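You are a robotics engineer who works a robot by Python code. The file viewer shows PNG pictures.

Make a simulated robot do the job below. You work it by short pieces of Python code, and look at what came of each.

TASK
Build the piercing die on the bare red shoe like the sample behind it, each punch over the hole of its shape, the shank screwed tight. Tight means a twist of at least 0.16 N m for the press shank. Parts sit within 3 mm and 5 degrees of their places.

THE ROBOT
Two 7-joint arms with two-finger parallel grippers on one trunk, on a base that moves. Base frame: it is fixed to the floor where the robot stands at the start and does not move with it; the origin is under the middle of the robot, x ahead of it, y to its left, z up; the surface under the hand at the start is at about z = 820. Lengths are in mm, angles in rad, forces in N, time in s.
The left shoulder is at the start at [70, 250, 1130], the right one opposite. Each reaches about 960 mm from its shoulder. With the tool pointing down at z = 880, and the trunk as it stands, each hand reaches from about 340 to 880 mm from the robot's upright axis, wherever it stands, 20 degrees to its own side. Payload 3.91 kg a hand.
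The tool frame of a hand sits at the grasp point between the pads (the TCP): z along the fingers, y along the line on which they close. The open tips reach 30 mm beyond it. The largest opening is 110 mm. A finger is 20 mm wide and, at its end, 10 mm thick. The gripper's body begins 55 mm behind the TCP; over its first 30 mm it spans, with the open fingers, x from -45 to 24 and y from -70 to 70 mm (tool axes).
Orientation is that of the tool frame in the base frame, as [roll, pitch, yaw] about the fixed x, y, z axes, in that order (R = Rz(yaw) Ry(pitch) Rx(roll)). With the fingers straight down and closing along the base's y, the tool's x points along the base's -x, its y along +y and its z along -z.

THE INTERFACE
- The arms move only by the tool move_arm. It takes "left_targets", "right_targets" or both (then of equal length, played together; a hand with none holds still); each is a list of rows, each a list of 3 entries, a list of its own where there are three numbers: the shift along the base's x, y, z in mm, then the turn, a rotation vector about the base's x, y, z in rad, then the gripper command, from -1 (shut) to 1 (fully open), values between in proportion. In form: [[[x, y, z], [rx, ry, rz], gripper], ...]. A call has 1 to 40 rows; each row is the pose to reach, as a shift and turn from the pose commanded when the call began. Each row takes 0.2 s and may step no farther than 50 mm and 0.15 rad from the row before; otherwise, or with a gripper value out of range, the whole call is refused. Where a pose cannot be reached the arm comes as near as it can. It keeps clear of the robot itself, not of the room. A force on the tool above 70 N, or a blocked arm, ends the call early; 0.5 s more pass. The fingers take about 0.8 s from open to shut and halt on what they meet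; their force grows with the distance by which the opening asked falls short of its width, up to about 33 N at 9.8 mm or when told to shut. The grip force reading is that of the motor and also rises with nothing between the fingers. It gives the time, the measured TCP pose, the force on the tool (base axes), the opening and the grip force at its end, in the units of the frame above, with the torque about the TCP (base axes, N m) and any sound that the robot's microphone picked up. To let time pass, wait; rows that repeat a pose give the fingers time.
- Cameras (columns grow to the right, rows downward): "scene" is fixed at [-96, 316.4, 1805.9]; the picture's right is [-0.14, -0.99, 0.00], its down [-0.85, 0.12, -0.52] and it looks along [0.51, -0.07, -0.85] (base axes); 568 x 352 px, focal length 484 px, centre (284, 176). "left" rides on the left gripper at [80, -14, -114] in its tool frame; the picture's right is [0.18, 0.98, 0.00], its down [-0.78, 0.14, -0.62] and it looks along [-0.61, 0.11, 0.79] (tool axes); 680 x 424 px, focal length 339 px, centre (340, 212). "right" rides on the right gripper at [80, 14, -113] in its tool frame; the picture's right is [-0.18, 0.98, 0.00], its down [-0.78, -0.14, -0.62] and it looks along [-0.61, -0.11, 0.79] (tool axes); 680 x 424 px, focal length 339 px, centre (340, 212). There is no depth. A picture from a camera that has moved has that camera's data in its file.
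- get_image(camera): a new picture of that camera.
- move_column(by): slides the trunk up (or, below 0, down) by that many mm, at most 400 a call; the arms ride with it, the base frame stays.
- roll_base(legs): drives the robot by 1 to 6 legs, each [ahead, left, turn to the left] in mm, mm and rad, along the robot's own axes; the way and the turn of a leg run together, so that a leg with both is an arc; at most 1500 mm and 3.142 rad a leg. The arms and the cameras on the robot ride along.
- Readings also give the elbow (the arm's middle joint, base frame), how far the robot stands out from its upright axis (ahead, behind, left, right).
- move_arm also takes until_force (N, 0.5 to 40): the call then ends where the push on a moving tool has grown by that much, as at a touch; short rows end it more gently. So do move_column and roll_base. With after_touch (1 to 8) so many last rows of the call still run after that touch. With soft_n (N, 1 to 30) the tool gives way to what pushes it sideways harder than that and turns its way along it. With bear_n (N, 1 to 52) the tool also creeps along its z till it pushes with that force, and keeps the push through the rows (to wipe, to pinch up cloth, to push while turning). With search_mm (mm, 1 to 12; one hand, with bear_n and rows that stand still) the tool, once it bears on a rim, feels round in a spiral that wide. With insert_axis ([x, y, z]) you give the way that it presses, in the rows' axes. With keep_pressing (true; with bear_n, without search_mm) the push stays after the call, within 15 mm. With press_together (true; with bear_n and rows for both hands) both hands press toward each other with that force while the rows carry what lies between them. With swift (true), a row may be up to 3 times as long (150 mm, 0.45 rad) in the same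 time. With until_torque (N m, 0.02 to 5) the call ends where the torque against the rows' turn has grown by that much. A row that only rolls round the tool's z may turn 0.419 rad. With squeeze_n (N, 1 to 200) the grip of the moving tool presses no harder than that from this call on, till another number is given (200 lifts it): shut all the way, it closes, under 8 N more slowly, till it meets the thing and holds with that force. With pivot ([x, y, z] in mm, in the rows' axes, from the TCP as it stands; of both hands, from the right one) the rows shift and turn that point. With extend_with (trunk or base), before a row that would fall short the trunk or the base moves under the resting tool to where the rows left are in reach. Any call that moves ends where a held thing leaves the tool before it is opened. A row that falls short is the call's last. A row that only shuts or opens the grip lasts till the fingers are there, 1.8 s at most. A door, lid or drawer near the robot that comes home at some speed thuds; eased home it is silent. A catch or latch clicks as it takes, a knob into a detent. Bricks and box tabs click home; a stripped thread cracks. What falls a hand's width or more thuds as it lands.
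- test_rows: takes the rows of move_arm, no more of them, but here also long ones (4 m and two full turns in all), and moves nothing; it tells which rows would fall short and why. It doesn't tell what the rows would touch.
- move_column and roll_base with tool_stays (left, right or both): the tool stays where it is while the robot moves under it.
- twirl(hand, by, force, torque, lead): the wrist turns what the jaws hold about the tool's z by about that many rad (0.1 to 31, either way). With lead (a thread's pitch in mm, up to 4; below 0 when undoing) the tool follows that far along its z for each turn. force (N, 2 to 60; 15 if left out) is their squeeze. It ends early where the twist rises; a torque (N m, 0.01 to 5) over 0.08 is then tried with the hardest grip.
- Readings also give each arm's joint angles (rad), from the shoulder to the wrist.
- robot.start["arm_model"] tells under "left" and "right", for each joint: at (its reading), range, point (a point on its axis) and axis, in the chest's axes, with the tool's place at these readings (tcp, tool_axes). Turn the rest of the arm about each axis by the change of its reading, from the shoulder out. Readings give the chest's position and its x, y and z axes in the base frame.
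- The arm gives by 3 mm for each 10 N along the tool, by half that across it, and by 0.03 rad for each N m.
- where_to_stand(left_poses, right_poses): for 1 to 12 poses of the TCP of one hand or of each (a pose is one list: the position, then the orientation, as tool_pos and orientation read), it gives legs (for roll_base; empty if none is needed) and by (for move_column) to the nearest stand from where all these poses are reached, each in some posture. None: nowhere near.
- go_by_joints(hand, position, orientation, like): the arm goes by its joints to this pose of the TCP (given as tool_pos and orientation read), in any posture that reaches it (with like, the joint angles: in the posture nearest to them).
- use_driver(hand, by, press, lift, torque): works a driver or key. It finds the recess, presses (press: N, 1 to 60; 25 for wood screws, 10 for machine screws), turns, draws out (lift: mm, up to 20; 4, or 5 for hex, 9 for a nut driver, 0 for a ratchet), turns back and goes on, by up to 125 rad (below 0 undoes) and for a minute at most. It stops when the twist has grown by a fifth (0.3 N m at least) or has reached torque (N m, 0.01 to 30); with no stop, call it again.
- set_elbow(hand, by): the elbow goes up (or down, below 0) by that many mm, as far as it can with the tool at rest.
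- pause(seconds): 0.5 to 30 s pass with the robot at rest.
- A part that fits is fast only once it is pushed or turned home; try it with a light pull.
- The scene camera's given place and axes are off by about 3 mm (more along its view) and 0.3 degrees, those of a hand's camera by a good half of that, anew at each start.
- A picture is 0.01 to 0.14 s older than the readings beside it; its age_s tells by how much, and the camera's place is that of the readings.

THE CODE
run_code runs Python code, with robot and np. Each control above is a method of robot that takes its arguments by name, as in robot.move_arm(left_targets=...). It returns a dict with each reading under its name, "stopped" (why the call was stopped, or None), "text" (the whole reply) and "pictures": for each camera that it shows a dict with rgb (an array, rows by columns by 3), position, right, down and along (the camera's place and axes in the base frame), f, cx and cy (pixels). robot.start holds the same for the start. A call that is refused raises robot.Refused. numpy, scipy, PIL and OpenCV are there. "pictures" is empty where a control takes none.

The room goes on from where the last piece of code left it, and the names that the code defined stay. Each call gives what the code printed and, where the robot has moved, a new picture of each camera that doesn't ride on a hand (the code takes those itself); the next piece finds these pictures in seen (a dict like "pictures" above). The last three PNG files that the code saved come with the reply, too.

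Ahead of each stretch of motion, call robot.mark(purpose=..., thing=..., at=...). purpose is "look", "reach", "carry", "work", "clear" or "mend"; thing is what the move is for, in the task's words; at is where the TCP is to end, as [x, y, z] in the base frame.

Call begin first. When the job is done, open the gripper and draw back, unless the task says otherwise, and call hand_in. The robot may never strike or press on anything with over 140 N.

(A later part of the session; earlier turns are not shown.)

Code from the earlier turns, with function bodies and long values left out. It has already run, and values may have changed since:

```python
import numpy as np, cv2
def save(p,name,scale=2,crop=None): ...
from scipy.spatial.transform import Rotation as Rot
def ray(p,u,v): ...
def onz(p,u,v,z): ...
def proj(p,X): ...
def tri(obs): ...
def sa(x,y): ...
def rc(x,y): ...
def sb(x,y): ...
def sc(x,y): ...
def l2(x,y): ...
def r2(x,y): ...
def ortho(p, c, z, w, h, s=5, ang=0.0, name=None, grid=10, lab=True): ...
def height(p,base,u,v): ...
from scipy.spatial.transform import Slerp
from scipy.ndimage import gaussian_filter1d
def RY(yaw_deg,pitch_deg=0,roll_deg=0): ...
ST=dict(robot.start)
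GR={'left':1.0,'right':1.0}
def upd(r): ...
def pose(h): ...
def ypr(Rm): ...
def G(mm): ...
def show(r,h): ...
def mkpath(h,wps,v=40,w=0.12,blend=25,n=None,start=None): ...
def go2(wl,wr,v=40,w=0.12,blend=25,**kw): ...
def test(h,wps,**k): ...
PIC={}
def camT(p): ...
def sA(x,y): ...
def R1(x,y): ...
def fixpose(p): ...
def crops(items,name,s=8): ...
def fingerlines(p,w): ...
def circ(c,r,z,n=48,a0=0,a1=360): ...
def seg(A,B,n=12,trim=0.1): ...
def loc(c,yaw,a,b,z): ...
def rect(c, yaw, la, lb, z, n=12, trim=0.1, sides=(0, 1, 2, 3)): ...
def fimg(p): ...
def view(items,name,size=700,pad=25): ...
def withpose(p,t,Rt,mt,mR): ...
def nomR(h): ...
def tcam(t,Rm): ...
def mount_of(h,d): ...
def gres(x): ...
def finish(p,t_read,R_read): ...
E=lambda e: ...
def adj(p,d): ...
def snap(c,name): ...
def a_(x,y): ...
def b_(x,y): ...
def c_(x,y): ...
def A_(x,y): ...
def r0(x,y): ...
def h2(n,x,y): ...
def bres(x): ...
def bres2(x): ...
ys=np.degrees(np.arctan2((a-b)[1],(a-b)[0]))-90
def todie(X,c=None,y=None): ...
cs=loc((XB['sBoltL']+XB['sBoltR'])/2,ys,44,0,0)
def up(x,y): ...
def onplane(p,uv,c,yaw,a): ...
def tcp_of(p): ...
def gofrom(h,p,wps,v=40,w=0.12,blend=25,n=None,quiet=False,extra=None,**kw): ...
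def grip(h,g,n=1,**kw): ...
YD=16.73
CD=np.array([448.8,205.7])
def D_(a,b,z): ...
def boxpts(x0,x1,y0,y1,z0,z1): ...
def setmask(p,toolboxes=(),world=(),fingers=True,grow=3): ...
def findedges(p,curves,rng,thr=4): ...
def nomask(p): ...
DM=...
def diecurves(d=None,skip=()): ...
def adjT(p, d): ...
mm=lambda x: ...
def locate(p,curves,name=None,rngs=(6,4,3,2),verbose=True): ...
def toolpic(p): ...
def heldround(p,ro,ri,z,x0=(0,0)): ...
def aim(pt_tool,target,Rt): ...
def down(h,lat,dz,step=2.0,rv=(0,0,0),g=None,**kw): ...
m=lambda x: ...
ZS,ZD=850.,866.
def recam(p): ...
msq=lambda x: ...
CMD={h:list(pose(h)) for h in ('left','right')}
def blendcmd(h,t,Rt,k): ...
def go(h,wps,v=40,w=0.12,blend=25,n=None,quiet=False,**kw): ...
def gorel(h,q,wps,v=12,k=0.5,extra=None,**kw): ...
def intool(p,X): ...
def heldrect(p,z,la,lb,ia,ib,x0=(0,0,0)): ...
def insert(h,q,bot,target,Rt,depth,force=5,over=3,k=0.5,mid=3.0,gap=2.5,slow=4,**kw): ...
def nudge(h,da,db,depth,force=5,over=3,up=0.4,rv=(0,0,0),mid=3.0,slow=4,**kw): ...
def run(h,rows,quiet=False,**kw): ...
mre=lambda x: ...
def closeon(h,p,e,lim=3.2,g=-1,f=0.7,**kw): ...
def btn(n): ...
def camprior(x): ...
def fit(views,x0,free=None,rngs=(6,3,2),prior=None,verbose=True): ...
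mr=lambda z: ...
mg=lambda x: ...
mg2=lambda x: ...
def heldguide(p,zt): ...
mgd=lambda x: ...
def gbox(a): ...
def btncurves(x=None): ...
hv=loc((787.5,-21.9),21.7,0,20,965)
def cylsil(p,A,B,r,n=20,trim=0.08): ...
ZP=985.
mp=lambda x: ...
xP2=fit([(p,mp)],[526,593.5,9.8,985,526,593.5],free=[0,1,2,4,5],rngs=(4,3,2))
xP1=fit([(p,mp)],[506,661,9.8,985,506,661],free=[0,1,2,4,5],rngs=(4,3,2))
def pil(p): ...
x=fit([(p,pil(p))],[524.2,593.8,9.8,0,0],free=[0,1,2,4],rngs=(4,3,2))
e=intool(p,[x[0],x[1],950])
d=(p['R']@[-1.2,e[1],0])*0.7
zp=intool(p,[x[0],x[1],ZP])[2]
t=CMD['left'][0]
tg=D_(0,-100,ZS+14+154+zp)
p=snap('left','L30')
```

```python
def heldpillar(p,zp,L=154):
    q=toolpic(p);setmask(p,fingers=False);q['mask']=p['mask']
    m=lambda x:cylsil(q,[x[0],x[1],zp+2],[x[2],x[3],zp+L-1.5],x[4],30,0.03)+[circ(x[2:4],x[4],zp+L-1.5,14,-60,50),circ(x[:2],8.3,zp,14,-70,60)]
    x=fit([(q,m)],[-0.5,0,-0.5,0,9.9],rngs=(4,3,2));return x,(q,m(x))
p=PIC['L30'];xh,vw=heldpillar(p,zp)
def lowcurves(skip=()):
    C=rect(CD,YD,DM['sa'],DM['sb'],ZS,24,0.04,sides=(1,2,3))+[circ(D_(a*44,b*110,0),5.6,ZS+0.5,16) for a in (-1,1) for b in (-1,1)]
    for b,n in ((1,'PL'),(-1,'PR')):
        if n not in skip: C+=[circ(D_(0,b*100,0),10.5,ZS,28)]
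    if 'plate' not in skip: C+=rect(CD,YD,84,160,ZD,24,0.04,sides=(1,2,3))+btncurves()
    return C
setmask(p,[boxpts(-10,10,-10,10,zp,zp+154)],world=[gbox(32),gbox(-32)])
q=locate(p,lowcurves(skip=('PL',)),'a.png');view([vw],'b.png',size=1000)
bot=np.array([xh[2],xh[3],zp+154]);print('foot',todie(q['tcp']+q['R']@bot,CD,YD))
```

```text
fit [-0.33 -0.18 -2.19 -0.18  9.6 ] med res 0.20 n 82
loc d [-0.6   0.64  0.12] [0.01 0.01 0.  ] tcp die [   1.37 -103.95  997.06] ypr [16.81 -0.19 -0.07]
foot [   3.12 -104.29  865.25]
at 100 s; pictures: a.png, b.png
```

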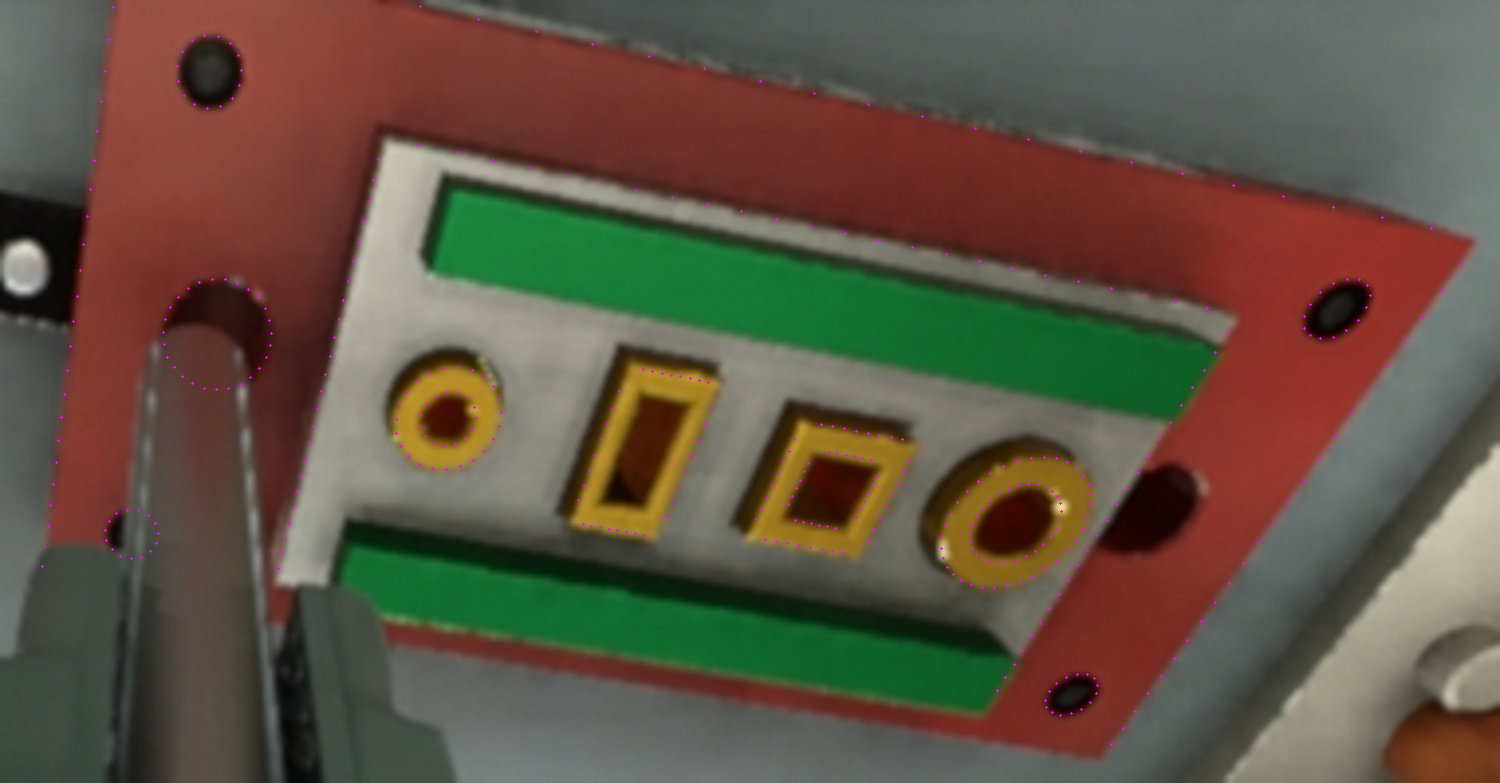

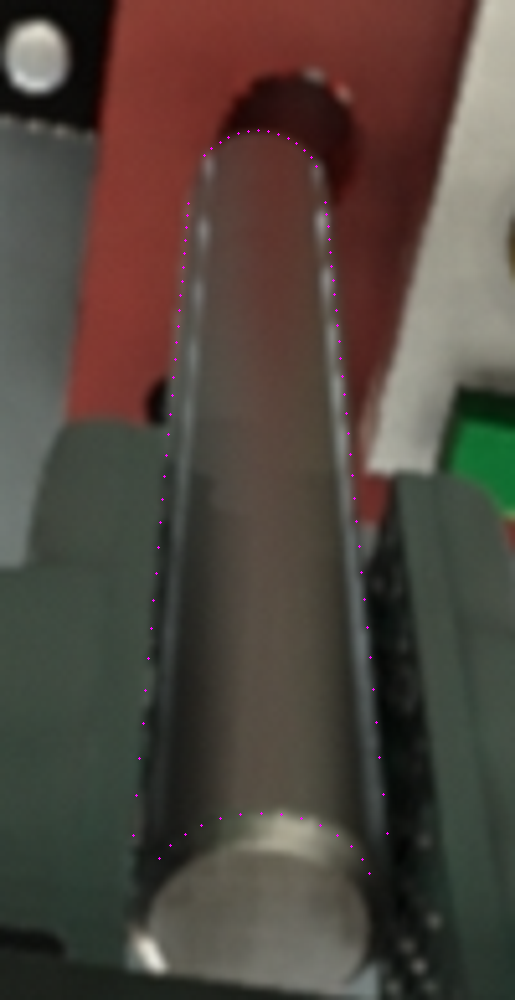

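```python
def heldpillar(p,zp,L=154):
    q=toolpic(p);setmask(p,fingers=False);q['mask']=p['mask']
    m=lambda x:[circ(x[2:4],x[4],zp+L,16,-65,50),circ(x[:2],8.4,zp,16,-70,60),circ(x[:2],10,zp+1.6,12,-40,30)]
    x=fit([(q,m)],[-1.2,0,-0.7,0,8.2],rngs=(2,1.5,1.5),prior=lambda x:np.array([(x[0]-x[2])*0.5,x[1],x[3]]));return x,(q,m(x))
xh,vw=heldpillar(p,zp);view([vw],'b.png',size=1300)
setmask(p,[boxpts(-10,10,-10,10,zp,zp+154)],world=[gbox(32),gbox(-32)])
bot=np.array([(xh[2]+xh[0])/2,0,zp+154])
r=gorel('left',q,[(aim(bot,D_(0,-100,ZS+3.5),RY(YD)),RY(YD),-1)],v=5,k=0.75)
p=snap('left','L31');setmask(p,[boxpts(-10,10,-10,10,zp,zp+154)],world=[gbox(32),gbox(-32)])
q=locate(p,lowcurves(skip=('PL',)));print('foot',todie(q['tcp']+q['R']@bot,CD,YD))
f=q['tcp']+q['R']@bot
view([(q,[circ(D_(0,-100,0),10.5,ZS),circ(f,8.2,f[2])])],'a.png',size=800)
```

```text
fit [-0.46  0.24 -1.7   0.15  8.8 ] med res 0.17 n 35
left t 100.9 pos [476.6 109.7 985.9] err [ 0.19 -0.26  0.98] ypr [16.76 -0.17  0.02] F [-0.5, -0.4, -4.3] T [0.02, 0.01, 0.0] w 19.8 gf 32.8
loc d [-0.26 -0.13  0.25] [-0.03 -0.01  0.02] tcp die [  -0.73 -100.12  986.41] ypr [16.79 -0.22 -0.03]
foot [  -0.17 -100.19  854.59]
at 101 s; pictures: scene, b.png, a.png
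```

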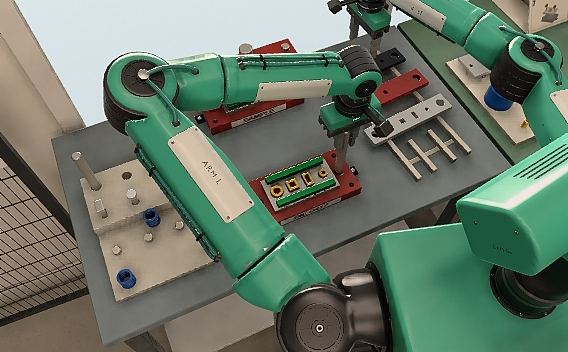

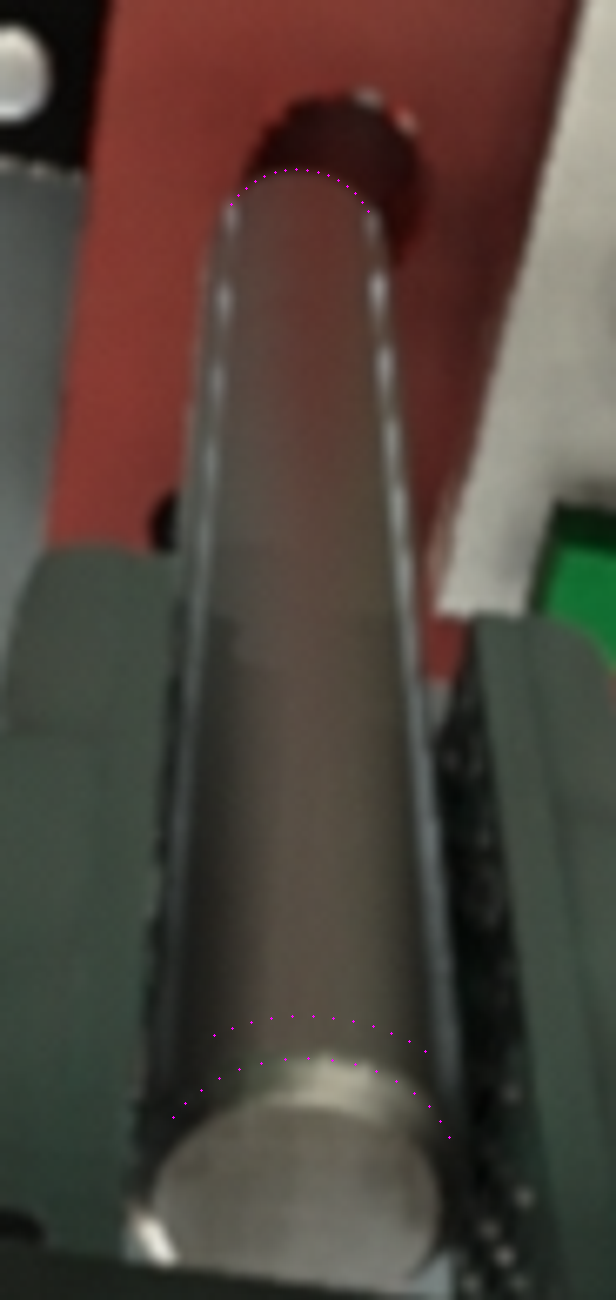

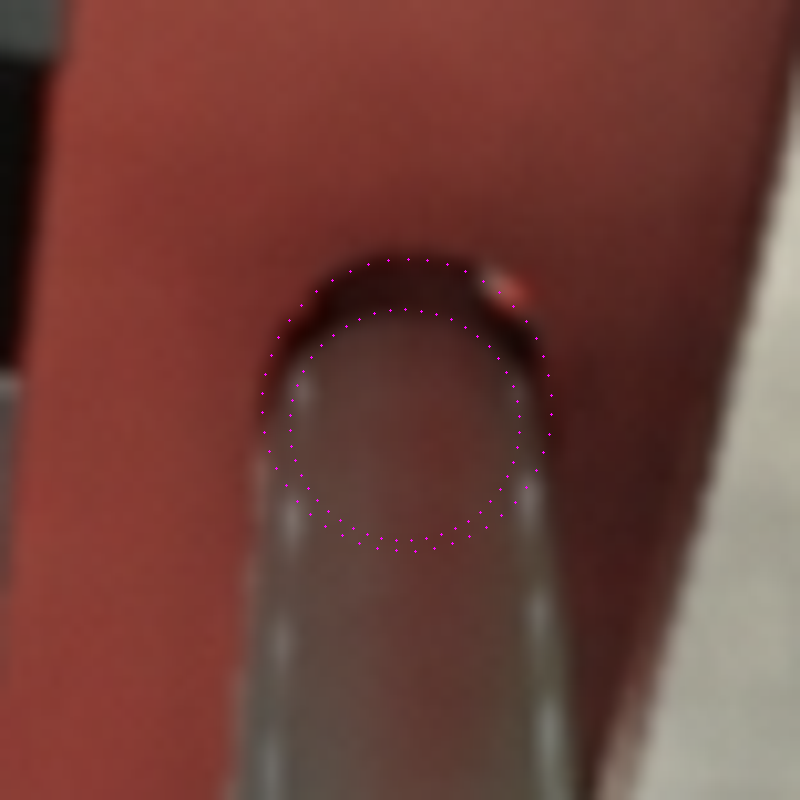

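```python
r,got=nudge('left',0.0,0.1,33,force=9,up=-1.5,over=3,mid=3,slow=5)
p=snap('left','L32');setmask(p,[boxpts(-10,10,-10,10,zp,zp+130)],world=[gbox(32),gbox(-32)])
q=locate(p,lowcurves(skip=('PL','PR')));print('foot',todie(q['tcp']+q['R']@bot,CD,YD),'top',(q['tcp']+q['R']@[0,0,zp])[2])
save(p,'l.png',3,(200,0,560,280))
```

```text
left t 103.3 pos [475.3 109.8 966. ] err [-1.11 -0.22 17.94] ypr [16.65 -0.29 -0.44] F [-0.6, -1.8, -2.6] T [-0.15, 0.1, 0.01] w 19.8 gf 32.7
   > left hand out of reach, approached as far as the arm can: row 11 (row 11: joint 1, 2 at its end (1 is at the shoulder); short by 4.0 mm and 0.0 rad)
sank 19.9 of 33.0
loc d [ 0.29  0.95 -0.  ] [-0.01 -0.01  0.06] tcp die [ -1.24 -98.75 966.1 ] ypr [16.73 -0.28 -0.44]
foot [ -0.81 -99.76 834.29] top 988.286854380264
at 103 s; pictures: scene, l.png
```

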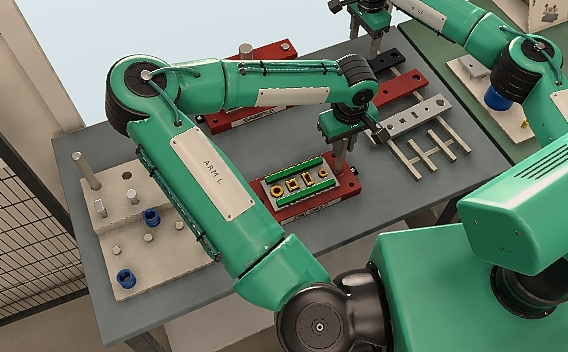

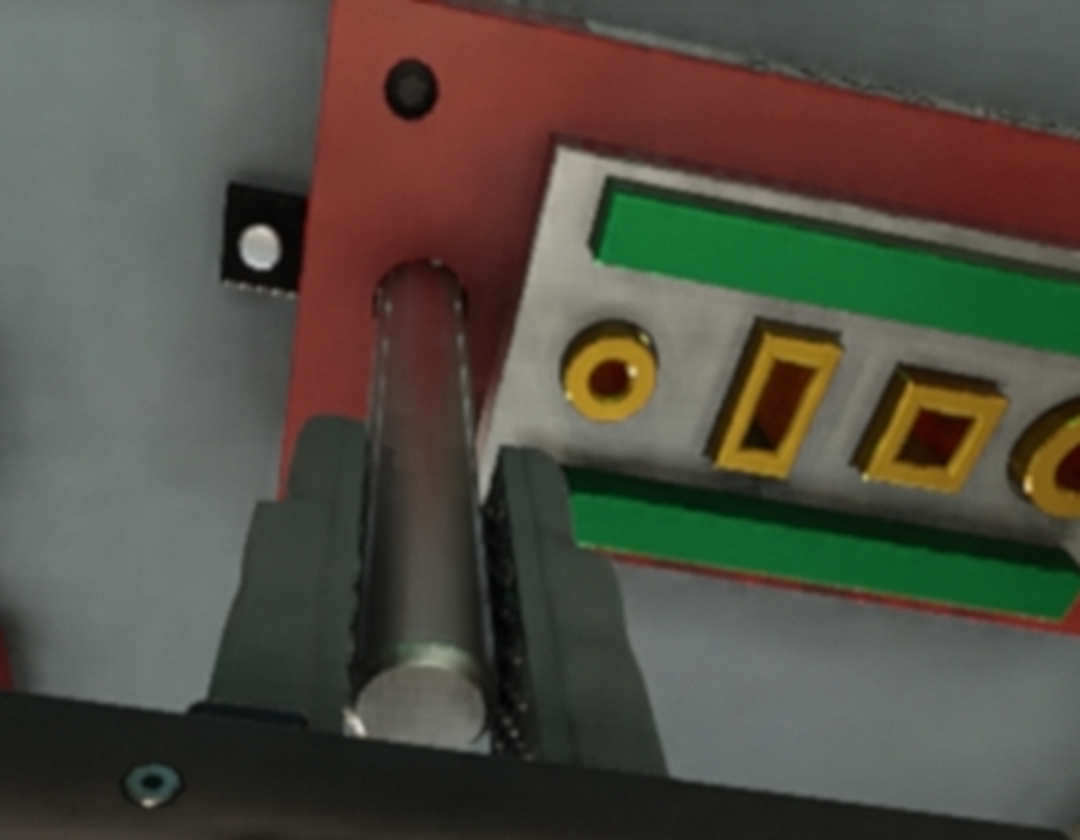

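```python
print(r['text'])
print(robot.test_rows(left_targets=[[[0,0,-z],[0,0,0],-1] for z in (3,6,9,12,15)])['text'])
def o3(Rm): return Rot.from_matrix(Rm).as_euler('xyz').tolist()
for yaw in (YD,YD-90):
    print(yaw,robot.where_to_stand(left_poses=[D_(0,b,z).tolist()+o3(RY(yaw)) for b in (-100,100) for z in (900,1040)])['text'])
```

```text
t: 103.3
left_tool_pos: [475.3, 109.8, 966.0]
left_orientation: [-3.134, -0.005, -2.851]
left_wrist_force: [-0.6, -1.8, -2.6]
left_torque: [-0.15, 0.1, 0.01]
left_grip_width: 19.8
left_finger_force: 32.7
left_joint angles: [-1.162, 2.552, 1.175, 2.08, 1.796, -1.265, 1.682]
left_elbow: [389.1, 455.1, 1262.5]
left hand out of reach, approached as far as the arm can: row 11 (row 11: joint 1, 2 at its end (1 is at the shoulder); short by 4.0 mm and 0.0 rad)
right_tool_pos: [779.5, -3.2, 962.3]
right_orientation: [3.141, 0.003, 1.95]
right_wrist_force: [-0.7, 0.6, 0.6]
right_torque: [-0.01, 0.02, 0.01]
right_grip_width: 70.2
right_finger_force: 0.0
right_joint angles: [1.6, -0.044, -1.559, 0.614, -1.569, 1.597, -1.293]
right_elbow: [468.5, -214.4, 1143.8]
left joints allow a turn about the tool's z of: [4.538, -1.222]
trunk travel left (down, up): [-568.0, 372.0]
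robot x, y, heading: [3.1, 3.7, -0.001]
stands out: [840.0, 290.0, 537.0, 311.0]
chest position: [5.8, 0.1, 1132.5]
chest axes: [[1.0, -0.0001, -0.0047], [0.0001, 1.0, -0.0006], [0.0047, 0.0006, 1.0]]
left hand would fall short: row 5 (row 5: joint 1, 2 at its end (1 is at the shoulder); short by 5.0 mm and 0.0 rad; another posture of the arm reaches the last pose; with extend_with the robot looks for a place from which the rows are in reach)
16.73 legs: []
by: 0.0
-73.27 legs: []
by: 0.0
at 103 s; pictures: scene
```

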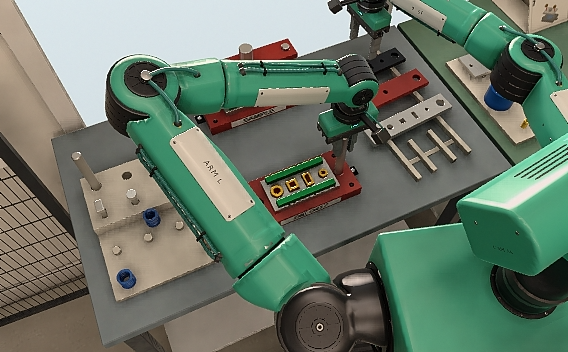

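```python
CMD['left'][0]=np.array([476.2,110.0,964.0])
z0={h:pose(h)[0] for h in ('left','right')}
robot.mark(purpose="carry",thing="guide pillar",at=[476,110,953])
r=upd(robot.move_column(by=-18,until_force=9))
print(r['text'])
p=snap('left','L33');setmask(p,[boxpts(-10,10,-10,10,zp,zp+130)],world=[gbox(32),gbox(-32)])
q=locate(p,lowcurves(skip=('PL','PR')));print('foot',todie(q['tcp']+q['R']@bot,CD,YD),'top',(q['tcp']+q['R']@[0,0,zp])[2])
```

```text
t: 104.9
left_tool_pos: [475.1, 111.3, 956.8]
left_orientation: [-3.132, -0.003, -2.847]
left_wrist_force: [0.1, -0.2, -3.6]
left_torque: [-0.03, -0.01, 0.01]
left_grip_width: 19.8
left_finger_force: 33.5
left_joint angles: [-1.157, 2.553, 1.173, 2.084, 1.798, -1.262, 1.684]
left_elbow: [387.9, 456.2, 1253.7]
right_tool_pos: [779.7, -2.7, 950.9]
right_orientation: [3.141, 0.005, 1.95]
right_wrist_force: [-0.8, -1.0, -0.7]
right_torque: [-0.01, 0.0, 0.01]
right_grip_width: 70.2
right_finger_force: 0.1
right_joint angles: [1.599, -0.045, -1.56, 0.611, -1.571, 1.595, -1.293]
right_elbow: [468.6, -211.7, 1135.5]
trunk travel left (down, up): [-558.0, 382.0]
robot x, y, heading: [3.1, 3.7, -0.001]
stands out: [841.0, 290.0, 537.0, 311.0]
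chest position: [5.9, 1.3, 1122.0]
chest axes: [[1.0, 0.0001, -0.0048], [-0.0001, 1.0, -0.001], [0.0048, 0.001, 1.0]]
stopped: the force on the tool changed by as much as was asked; the commanded pose is now the measured one
loc d [0.2  0.06 0.05] [-0.   -0.01 -0.01] tcp die [ -1.35 -98.49 956.81] ypr [16.83 -0.2  -0.57]
foot [ -0.74 -99.8  825.  ] top 978.9948671770951
at 105 s; pictures: scene
```

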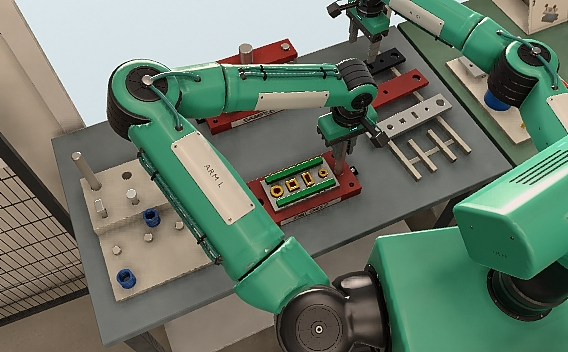

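```python
robot.mark(purpose="work",thing="guide pillar",at=[475,111,955])
r=upd(robot.move_column(by=-12,until_force=24))
for k in ('left_tool_pos','left_wrist_force','left_torque','chest position','right_tool_pos','stopped'): print(k,r[k])
print([l for l in r['text'].split('\n') if not l.startswith(('left_','right_','chest','t:','trunk','robot x','stands'))])
p=snap('left','L34');setmask(p,[boxpts(-10,10,-10,10,zp,zp+130)],world=[gbox(32),gbox(-32)])
q=locate(p,lowcurves(skip=('PL','PR')));print('foot',todie(q['tcp']+q['R']@bot,CD,YD),'top',(q['tcp']+q['R']@[0,0,zp])[2])
crops([(PIC['L33'],(300,195,380,260),None),(PIC['L34'],(300,195,380,260),None)],'a.png')
```

```text
left_tool_pos [476.7, 109.0, 956.0]
left_wrist_force [-0.9, 0.1, 0.3]
left_torque [0.03, 0.09, -0.01]
chest position [4.9, 1.6, 1111.6]
right_tool_pos [778.5, -1.8, 943.1]
stopped the force on the tool changed by as much as was asked; the commanded pose is now the measured one
['stopped: the force on the tool changed by as much as was asked; the commanded pose is now the measured one']
loc d [-0.02  0.84  0.81] [0.02 0.   0.  ] tcp die [ -1.19 -99.36 956.88] ypr [16.82 -0.29 -0.3 ]
foot [  -0.77 -100.04  825.07] top 979.0667440301623
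at 106 s; pictures: scene, a.png
```

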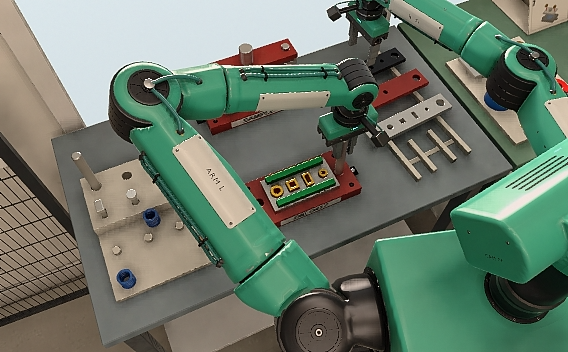

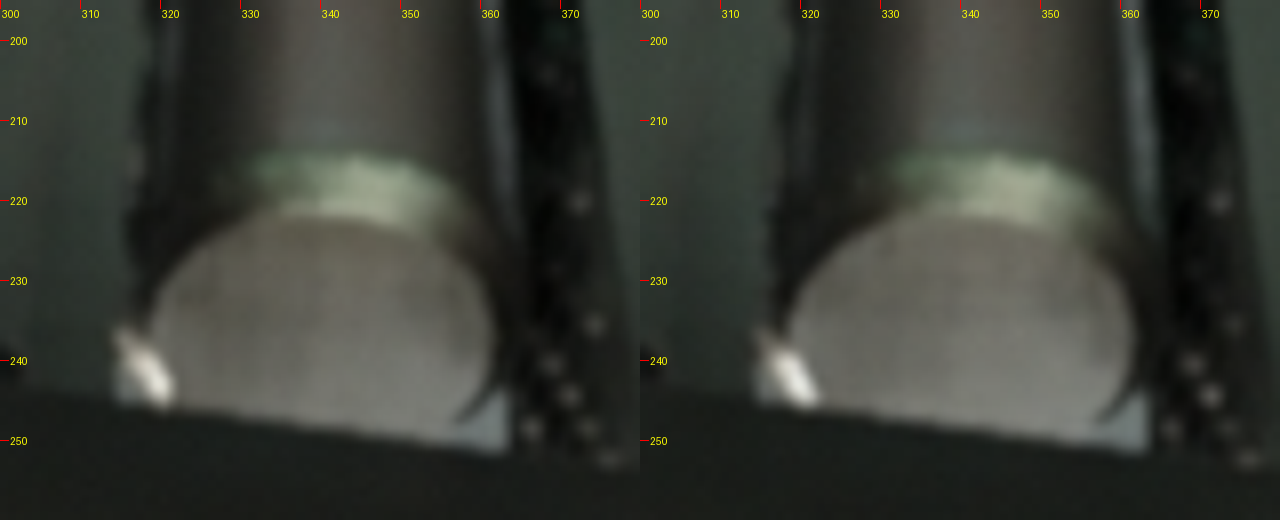

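```python
def mkpath(h,wps,v=40,w=0.12,blend=25,n=None,start=None,tail=True):
    p0,Rs=pose(h) if start is None else start
    Ps=[p0];Rl=[Rs];Gs=[GR[h]]
    for wp in wps:
        Ps.append(np.array(wp[0],float));Rl.append(Rl[-1] if len(wp)<2 or wp[1] is None else wp[1]);Gs.append(Gs[-1] if len(wp)<3 or wp[2] is None else wp[2])
    Ps=np.array(Ps);Rr=Rot.from_matrix(np.array(Rl))
    sg_=[max(np.linalg.norm(Ps[i+1]-Ps[i]),(Rr[i+1]*Rr[i].inv()).magnitude()*v/w,1e-3) for i in range(len(Ps)-1)]
    T=np.r_[0,np.cumsum(sg_)];M=3000;tt=np.linspace(0,T[-1],M)
    X=np.stack([np.interp(tt,T,Ps[:,k]) for k in range(3)],1)
    q=Slerp(T,Rr)(np.clip(tt,0,T[-1])).as_quat()
    for i in range(1,M):
        if q[i]@q[i-1]<0:q[i]*=-1
    g=np.interp(tt,T,Gs)
    if len(wps)>1 and blend>0:
        sg=blend/2/(T[-1]/M)
        def sm(A):
            pad=M-1;B=np.concatenate([2*A[0]-A[pad:0:-1],A,2*A[-1]-A[-2:-pad-2:-1]])
            return gaussian_filter1d(B,sg,axis=0,mode='nearest')[pad:pad+M]
        X=sm(X);q=sm(q)
    up_=[14,28];dn=[3,6,12,20,30]
    for n in range(1,60):
        vel=np.array([min(v,up_[i] if i<2 else v,dn[n-1-i] if n-1-i<5 else v) for i in range(n)],float)
        if vel.sum()>=T[-1]*0.97: break
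    s=np.cumsum(vel)/vel.sum();rows=[]
    for i in np.clip(np.round(s*(M-1)).astype(int),0,M-1):
        rv=(Rot.from_quat(q[i])*Rot.from_matrix(Rs).inv()).as_rotvec()
        rows.append([[float(x) for x in X[i]-p0],[float(x) for x in rv],float(np.clip(g[i],-1,1))])
    return rows
CMD['left']=list(pose('left'));CMD['right'][0][2]-=20.0
robot.mark(purpose="clear",thing="guide pillar",at=pose('left')[0].tolist())
r=grip('left',G(36))
t=CMD['left'][0];c1=np.array([504.9,660.6])
wp=[(t+[0,0,100],RY(YD),G(38)),((*c1,1056),RY(YD),G(38)),((*c1,960),RY(YD),G(35))]
test('left',wp)
robot.mark(purpose="reach",thing="second guide pillar",at=[*c1,960])
r=go('left',wp,blend=26)
p=snap('left','L35');setmask(p)
x=fit([(p,pil(p))],[*c1,9.8,0,0],free=[0,1,2,4],rngs=(5,3,2));e=intool(p,[x[0],x[1],950]);print(e)
view([(p,pil(p)(x))],'a.png',size=1000,pad=90)
```

```text
left t 107.4 pos [475.1 111.  955.4] err [-1.6  2.  -0.6] ypr [16.82 -0.23 -0.32] F [0.2, -0.1, -0.5] T [-0.01, 0.0, -0.01] w 35.8 gf 0.0
23 rows: every row is in reach
left t 113.2 pos [506.1 661.2 958.4] err [ 1.2  0.6 -1.6] ypr [16.71 -0.    0.03] F [-0.7, 0.6, -0.2] T [0.01, -0.02, 0.01] w 35.4 gf 0.1
fit [504.3  660.84   9.62   0.     0.32] med res 0.17 n 58
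[ 1.55 -0.77  8.27]
at 113 s; pictures: scene, a.png
```

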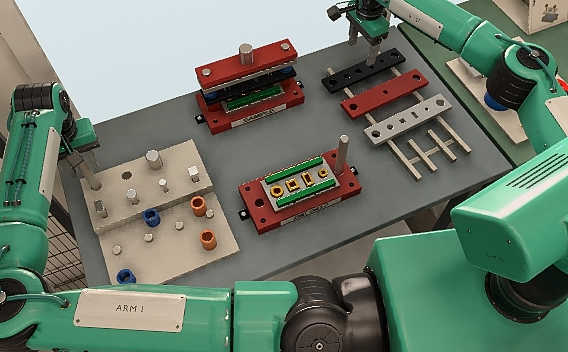

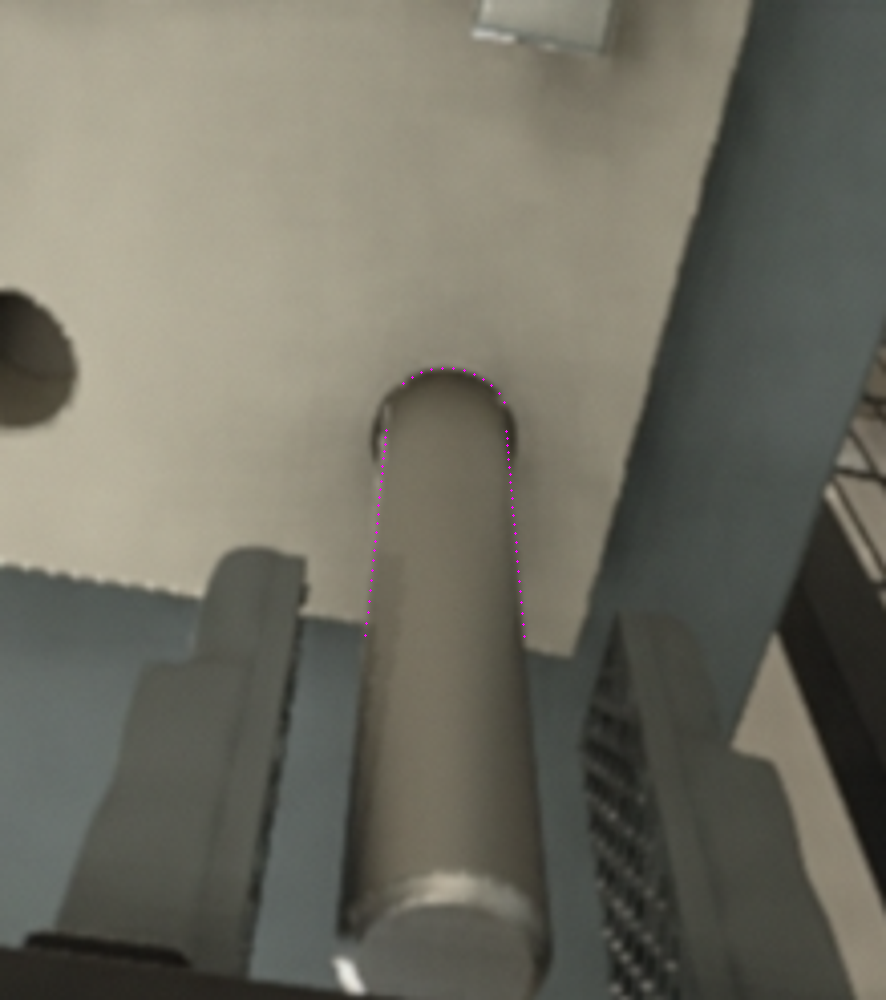

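```python
CMD['left'][0]+=0.5*np.array([1.2,0.6,-1.6])
d=(p['R']@[1.0,e[1],0])*0.7
r=run('left',[[[d[0],d[1],0],[0,0,0],-1]])
p=snap('left','L36');zp=intool(p,[x[0],x[1],ZP])[2];print('top in tool',zp,p['t_read'],p['t_cam'])
assert 17<ST['left_grip_width']<22
t=CMD['left'][0];tg=D_(0,100,ZS+10+154+zp)
robot.mark(purpose="carry",thing="second guide pillar",at=D_(0,100,952).tolist())
r=go('left',[(t+[0,0,102],RY(YD),-1),(np.r_[tg[:2],t[2]+90],RY(YD),-1),(tg,RY(YD),-1)],blend=30)
p=snap('left','L37');xh,vw=heldpillar(p,zp)
def pbox(b,r=11,z0=850,z1=980): return np.r_[circ(D_(0,b,0),r,z0),circ(D_(0,b,0),r,z1)]
setmask(p,[boxpts(-10,10,-10,10,zp,zp+154)],world=[gbox(32),gbox(-32),pbox(-100)])
q=locate(p,lowcurves(skip=('PR',)),'a.png');view([vw],'b.png',size=1000)
print('foot',todie(q['tcp']+q['R']@[xh[2],0,zp+154],CD,YD))
```

```text
left t 113.7 pos [504.7 661.6 959.1] err [-0.32  1.4  -0.05] ypr [16.71  0.46 -0.09] F [0.6, 0.0, 0.2] T [0.1, 0.0, -0.03] w 19.6 gf 32.5
top in tool -25.733860493944768 [504.7 661.6 959.1] [504.27 660.93 959.43]
left t 117.6 pos [419.1 302.2 988.3] err [-0.91  0.73  0.03] ypr [16.82  0.4  -0.21] F [1.2, 0.1, -3.3] T [0.02, 0.01, -0.03] w 19.6 gf 32.7
fit [-0.64  0.12 -0.59 -0.07  7.67] med res 0.24 n 42
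loc d [-0.32  0.38  0.22] [-0.07 -0.04 -0.05] tcp die [ -0.26 100.53 988.64] ypr [16.8   0.36 -0.29]
foot [  1.13  99.88 860.38]
at 118 s; pictures: scene, a.png, b.png
```

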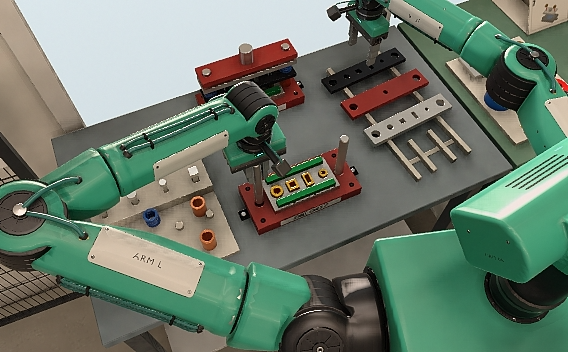

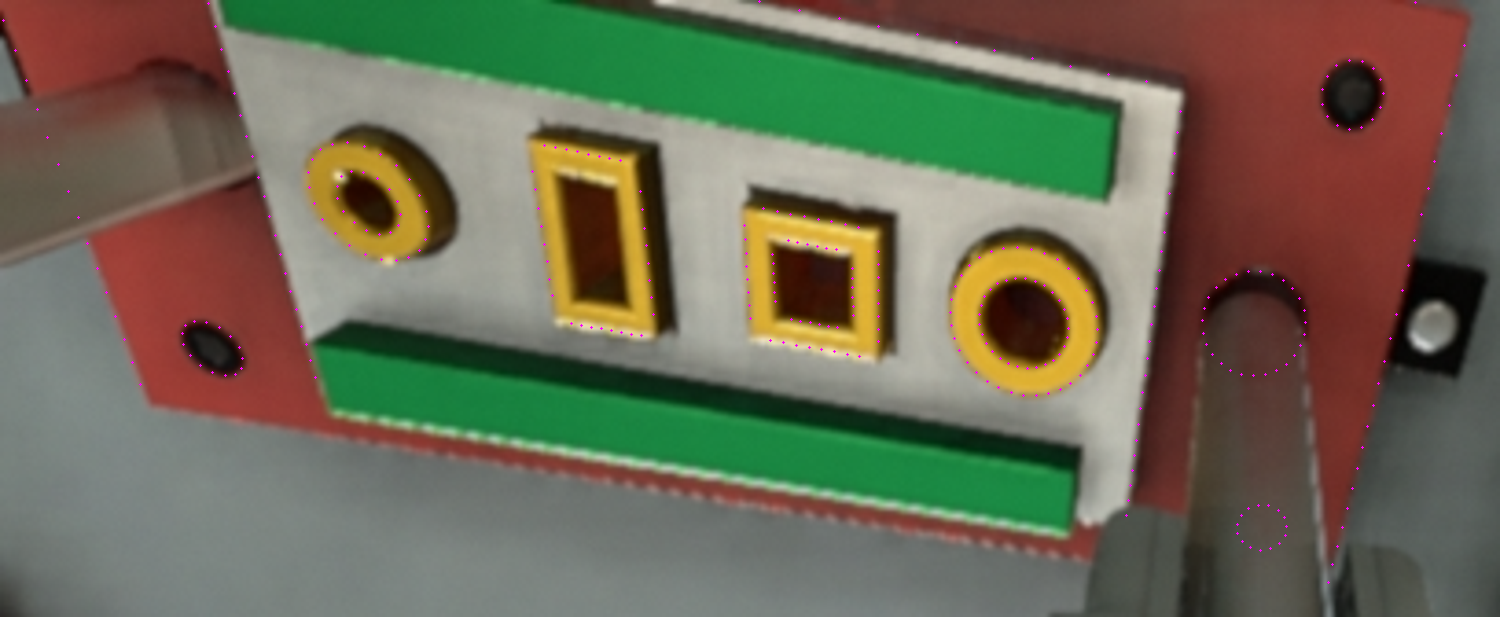

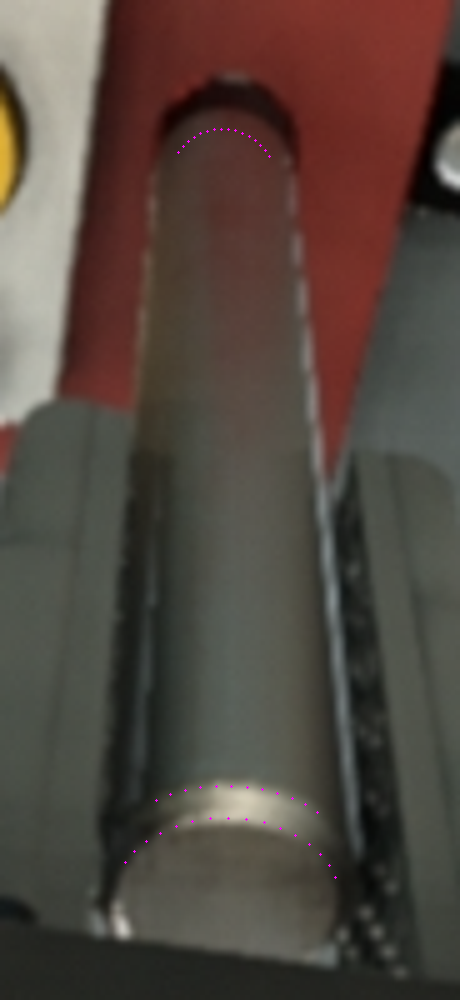

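```python
qt=toolpic(p)
m=lambda x:[circ(x[:2],8.8,zp+154,20,-65,50)]
xb=fit([(qt,m)],[1.8,0],rngs=(4,2,1.5));view([(qt,m(xb))],'b.png',size=700)
assert 0<xb[0]<3.5
top=np.array([xh[0],0,zp]);bot=np.array([xb[0],0,zp+154]);ax=(bot-top)/np.linalg.norm(bot-top)
tilt=np.degrees(np.arctan2(ax[0],ax[2]));print('tilt in hand',tilt)
Rt=RY(YD,tilt);print((Rt@ax))
r,got=insert('left',q,bot,D_(0,100,ZS),Rt,26,k=0.9,force=12,over=4,mid=3.5)
p=snap('left','L38');setmask(p,[boxpts(-10,10,-10,10,zp,zp+130)],world=[gbox(32),gbox(-32),pbox(-100)])
q=locate(p,lowcurves(skip=('PL','PR')));print('foot',todie(q['tcp']+q['R']@bot,CD,YD),'top',todie(q['tcp']+q['R']@top,CD,YD))
```

```text
fit [ 1.22 -0.17] med res 0.17 n 20
tilt in hand 0.6931101103015626
[-0.  0. -1.]
shift to entry [  0.03  -0.5  -10.23] turn [ 0.32 -0.58  0.01]
left t 121.3 pos [418.1 301.7 952.8] err [-1.92  0.71  5.17] ypr [16.71  0.8  -0.44] F [0.8, -2.7, -2.7] T [-0.21, -0.03, 0.01] w 19.6 gf 32.9
   > stopped in row 15 (left hand): the force on the tool changed by as much as was asked; the commanded pose now lies on the row's line, as far along as the tool got
rows 15 went in about 25.3 of 26.0
loc d [0.4  0.3  0.26] [-0.06 -0.06  0.01] tcp die [ -0.8  101.36 953.74] ypr [16.71  0.79 -0.52]
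foot [ -0.26 100.19 825.48] top [ -0.51 101.59 979.48]
at 121 s; pictures: scene, b.png
```

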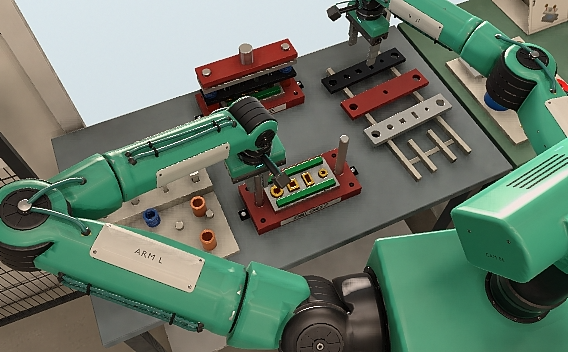

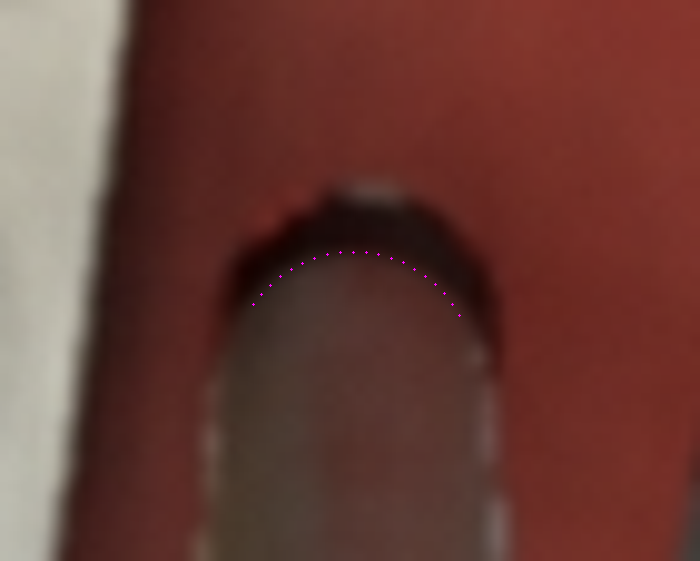

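```python
ZSL=872.
xs1=fit([(nomask(PIC['L0']),mr(ZSL))],[427.5,435.3,15.6,11],rngs=(4,3,2))
robot.mark(purpose="clear",thing="second guide pillar",at=pose('left')[0].tolist())
r=grip('left',G(36))
t=CMD['left'][0];c1=xs1[:2]
robot.mark(purpose="reach",thing="orange spacer sleeve",at=[*c1,ZSL+23])
r=go('left',[(t+[0,0,88],RY(YD),G(44)),((*c1,1010),RY(YD),G(48)),((*c1,ZSL+23),RY(YD),G(48))],blend=24)
p=snap('left','L39');setmask(p)
msl=lambda z,h:(lambda x:[circ(x[:2],x[2],z),circ(x[:2],x[3],z),circ(x[:2],x[2]+0.3,z-h,14,YD+140,YD+220)])
x=fit([(p,mr(ZSL))],xs1,rngs=(6,3,2));e=intool(p,[x[0],x[1],ZSL]);print(e)
view([(p,msl(ZSL,40)(x))],'a.png',size=900,pad=60)
S=snap('scene','S4')
mt_=lambda x:[circ(x[:2],9.3,x[2],30)]
for b in (100,-100):
    xx=fit([(S,mt_)],np.r_[D_(0,b,0)[:2],978.5],free=[0,1],rngs=(2,1.5,1));print(b,todie(xx,CD,YD))
for b in (100,-100):
    xx=fit([(S,mt_)],np.r_[loc(cs,ys,0,b,0)[:2],978.5],free=[0,1],rngs=(2,1.5,1));print('sample',b,todie(xx,cs,ys))
save(S,'b.png',8,(230,120,370,245))
```

```text
fit [427.12 435.67  15.67  10.84] med res 0.17 n 96
left t 122.5 pos [418.1 303.4 952.3] err [-1.54  2.27 -0.5 ] ypr [16.65  0.97 -0.03] F [0.7, -0.4, 0.4] T [-0.02, 0.01, 0.03] w 35.5 gf 0.0
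left t 125.5 pos [426.3 433.5 893.7] err [-0.82 -2.17 -1.3 ] ypr [16.59 -0.    0.21] F [1.0, 0.7, 0.1] T [-0.05, 0.0, -0.01] w 47.5 gf 0.0
fit [426.03 434.63  15.71  11.23] med res 0.18 n 92
[ 0.11  0.63 21.99]
fit [419.45 302.5  978.5 ] med res 0.21 n 25
100 [ -0.24 101.15 978.5 ]
fit [477.7  110.72 978.5 ] med res 0.18 n 29
-100 [  0.33 -99.28 978.5 ]
fit [705.58 387.14 978.5 ] med res 0.19 n 30
sample 100 [ -2.12 100.55 978.5 ]
fit [763.41 195.93 978.5 ] med res 0.22 n 30
sample -100 [ -1.91 -99.21 978.5 ]
at 126 s; pictures: scene, a.png, b.png
```

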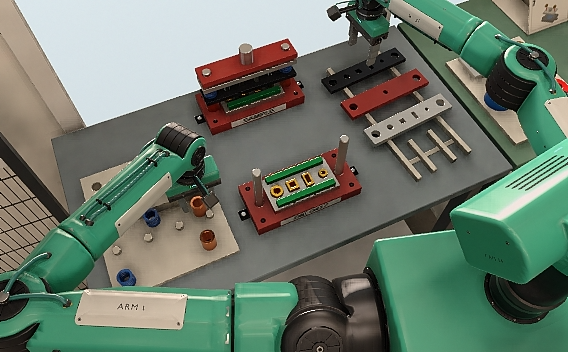

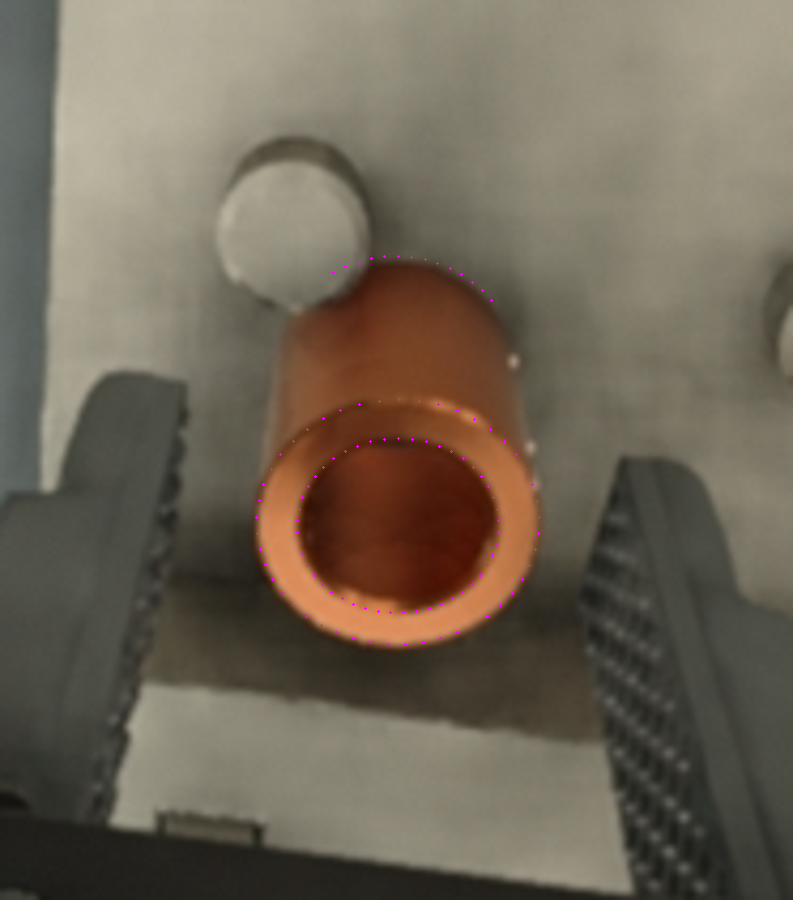

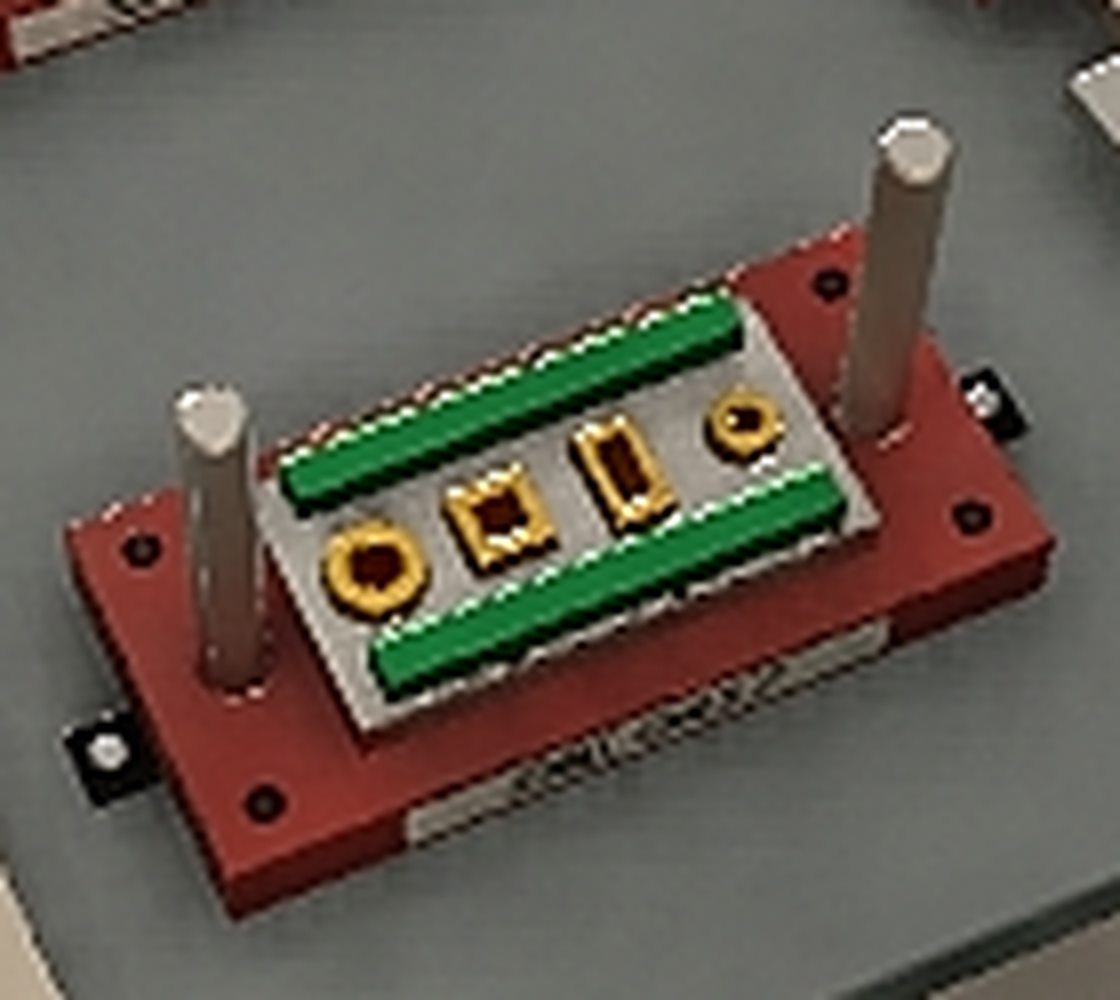

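```python
d=(p['R']@[0,e[1],0])*0.5
r=run('left',[[[d[0],d[1],1.5],[0,0,0],-1]])
p=snap('left','L40');zt=intool(p,[x[0],x[1],ZSL])[2];print('top in tool',zt)
assert 28<ST['left_grip_width']<34
ZT=979.5
t=CMD['left'][0];tg=D_(0,100.5,ZT+10+40+zt)
robot.mark(purpose="carry",thing="orange spacer sleeve",at=D_(0,100,928).tolist())
r=go('left',[(t+[0,0,45],None,-1),(D_(0,160,tg[2]+18),RY(YD),-1),(tg+[0,0,16],RY(YD),-1),(tg,RY(YD),-1)],blend=26)
p=snap('left','L41');xh,vw=heldround(p,15.7,11.2,zt)
setmask(p,[boxpts(-16,16,-16,16,zt,zt+40)],world=[gbox(32),gbox(-32),pbox(-100),pbox(100)])
q=locate(p,lowcurves(skip=('PL','PR')),'a.png')
def piltop(q,b,z=None,zlo=860,zhi=None):
    z=ZT if z is None else z
    m=lambda x:[circ(D_(x[0],b+x[1],0),8.4,z,14,YD+130,YD+230)]+cylsil(q,D_(x[0],b+x[1],z-2),D_(0,b,850),9.85,24,0.12)
    return m
m=piltop(q,100);xp=fit([(nomask(q),m)],[0,0.5],rngs=(3,2,1.5))
f=q['tcp']+q['R']@[xh[0],0,zt+40];print('sleeve foot',todie(f,CD,YD))
view([(q,m(xp)+[circ(f,15.7,f[2])]),vw],'b.png',size=800)
```

```text
left t 126.3 pos [426.7 435.9 895.1] err [-0.3  -0.   -1.36] ypr [16.59 -0.11  0.21] F [0.4, 0.2, 0.0] T [-0.01, 0.01, 0.02] w 31.6 gf 32.9
top in tool 22.87652133874156
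left t 128.8 pos [ 420.4  301.8 1051.3] err [ 0.53 -0.15 -1.08] ypr [16.59 -0.11  0.21] F [-0.3, -0.1, -1.7] T [0.02, 0.02, 0.0] w 31.6 gf 33.0
fit [-0.11 -0.09 15.84 11.24] med res 0.15 n 80
loc d [0.2  0.7  0.13] [-0.06 -0.04  0.  ] tcp die [   0.86  101.14 1052.17] ypr [16.65 -0.14  0.15]
fit [-1.38  0.25] med res 0.47 n 57
sleeve foot [  0.82 101.3  989.29]
at 129 s; pictures: scene, a.png, b.png
```

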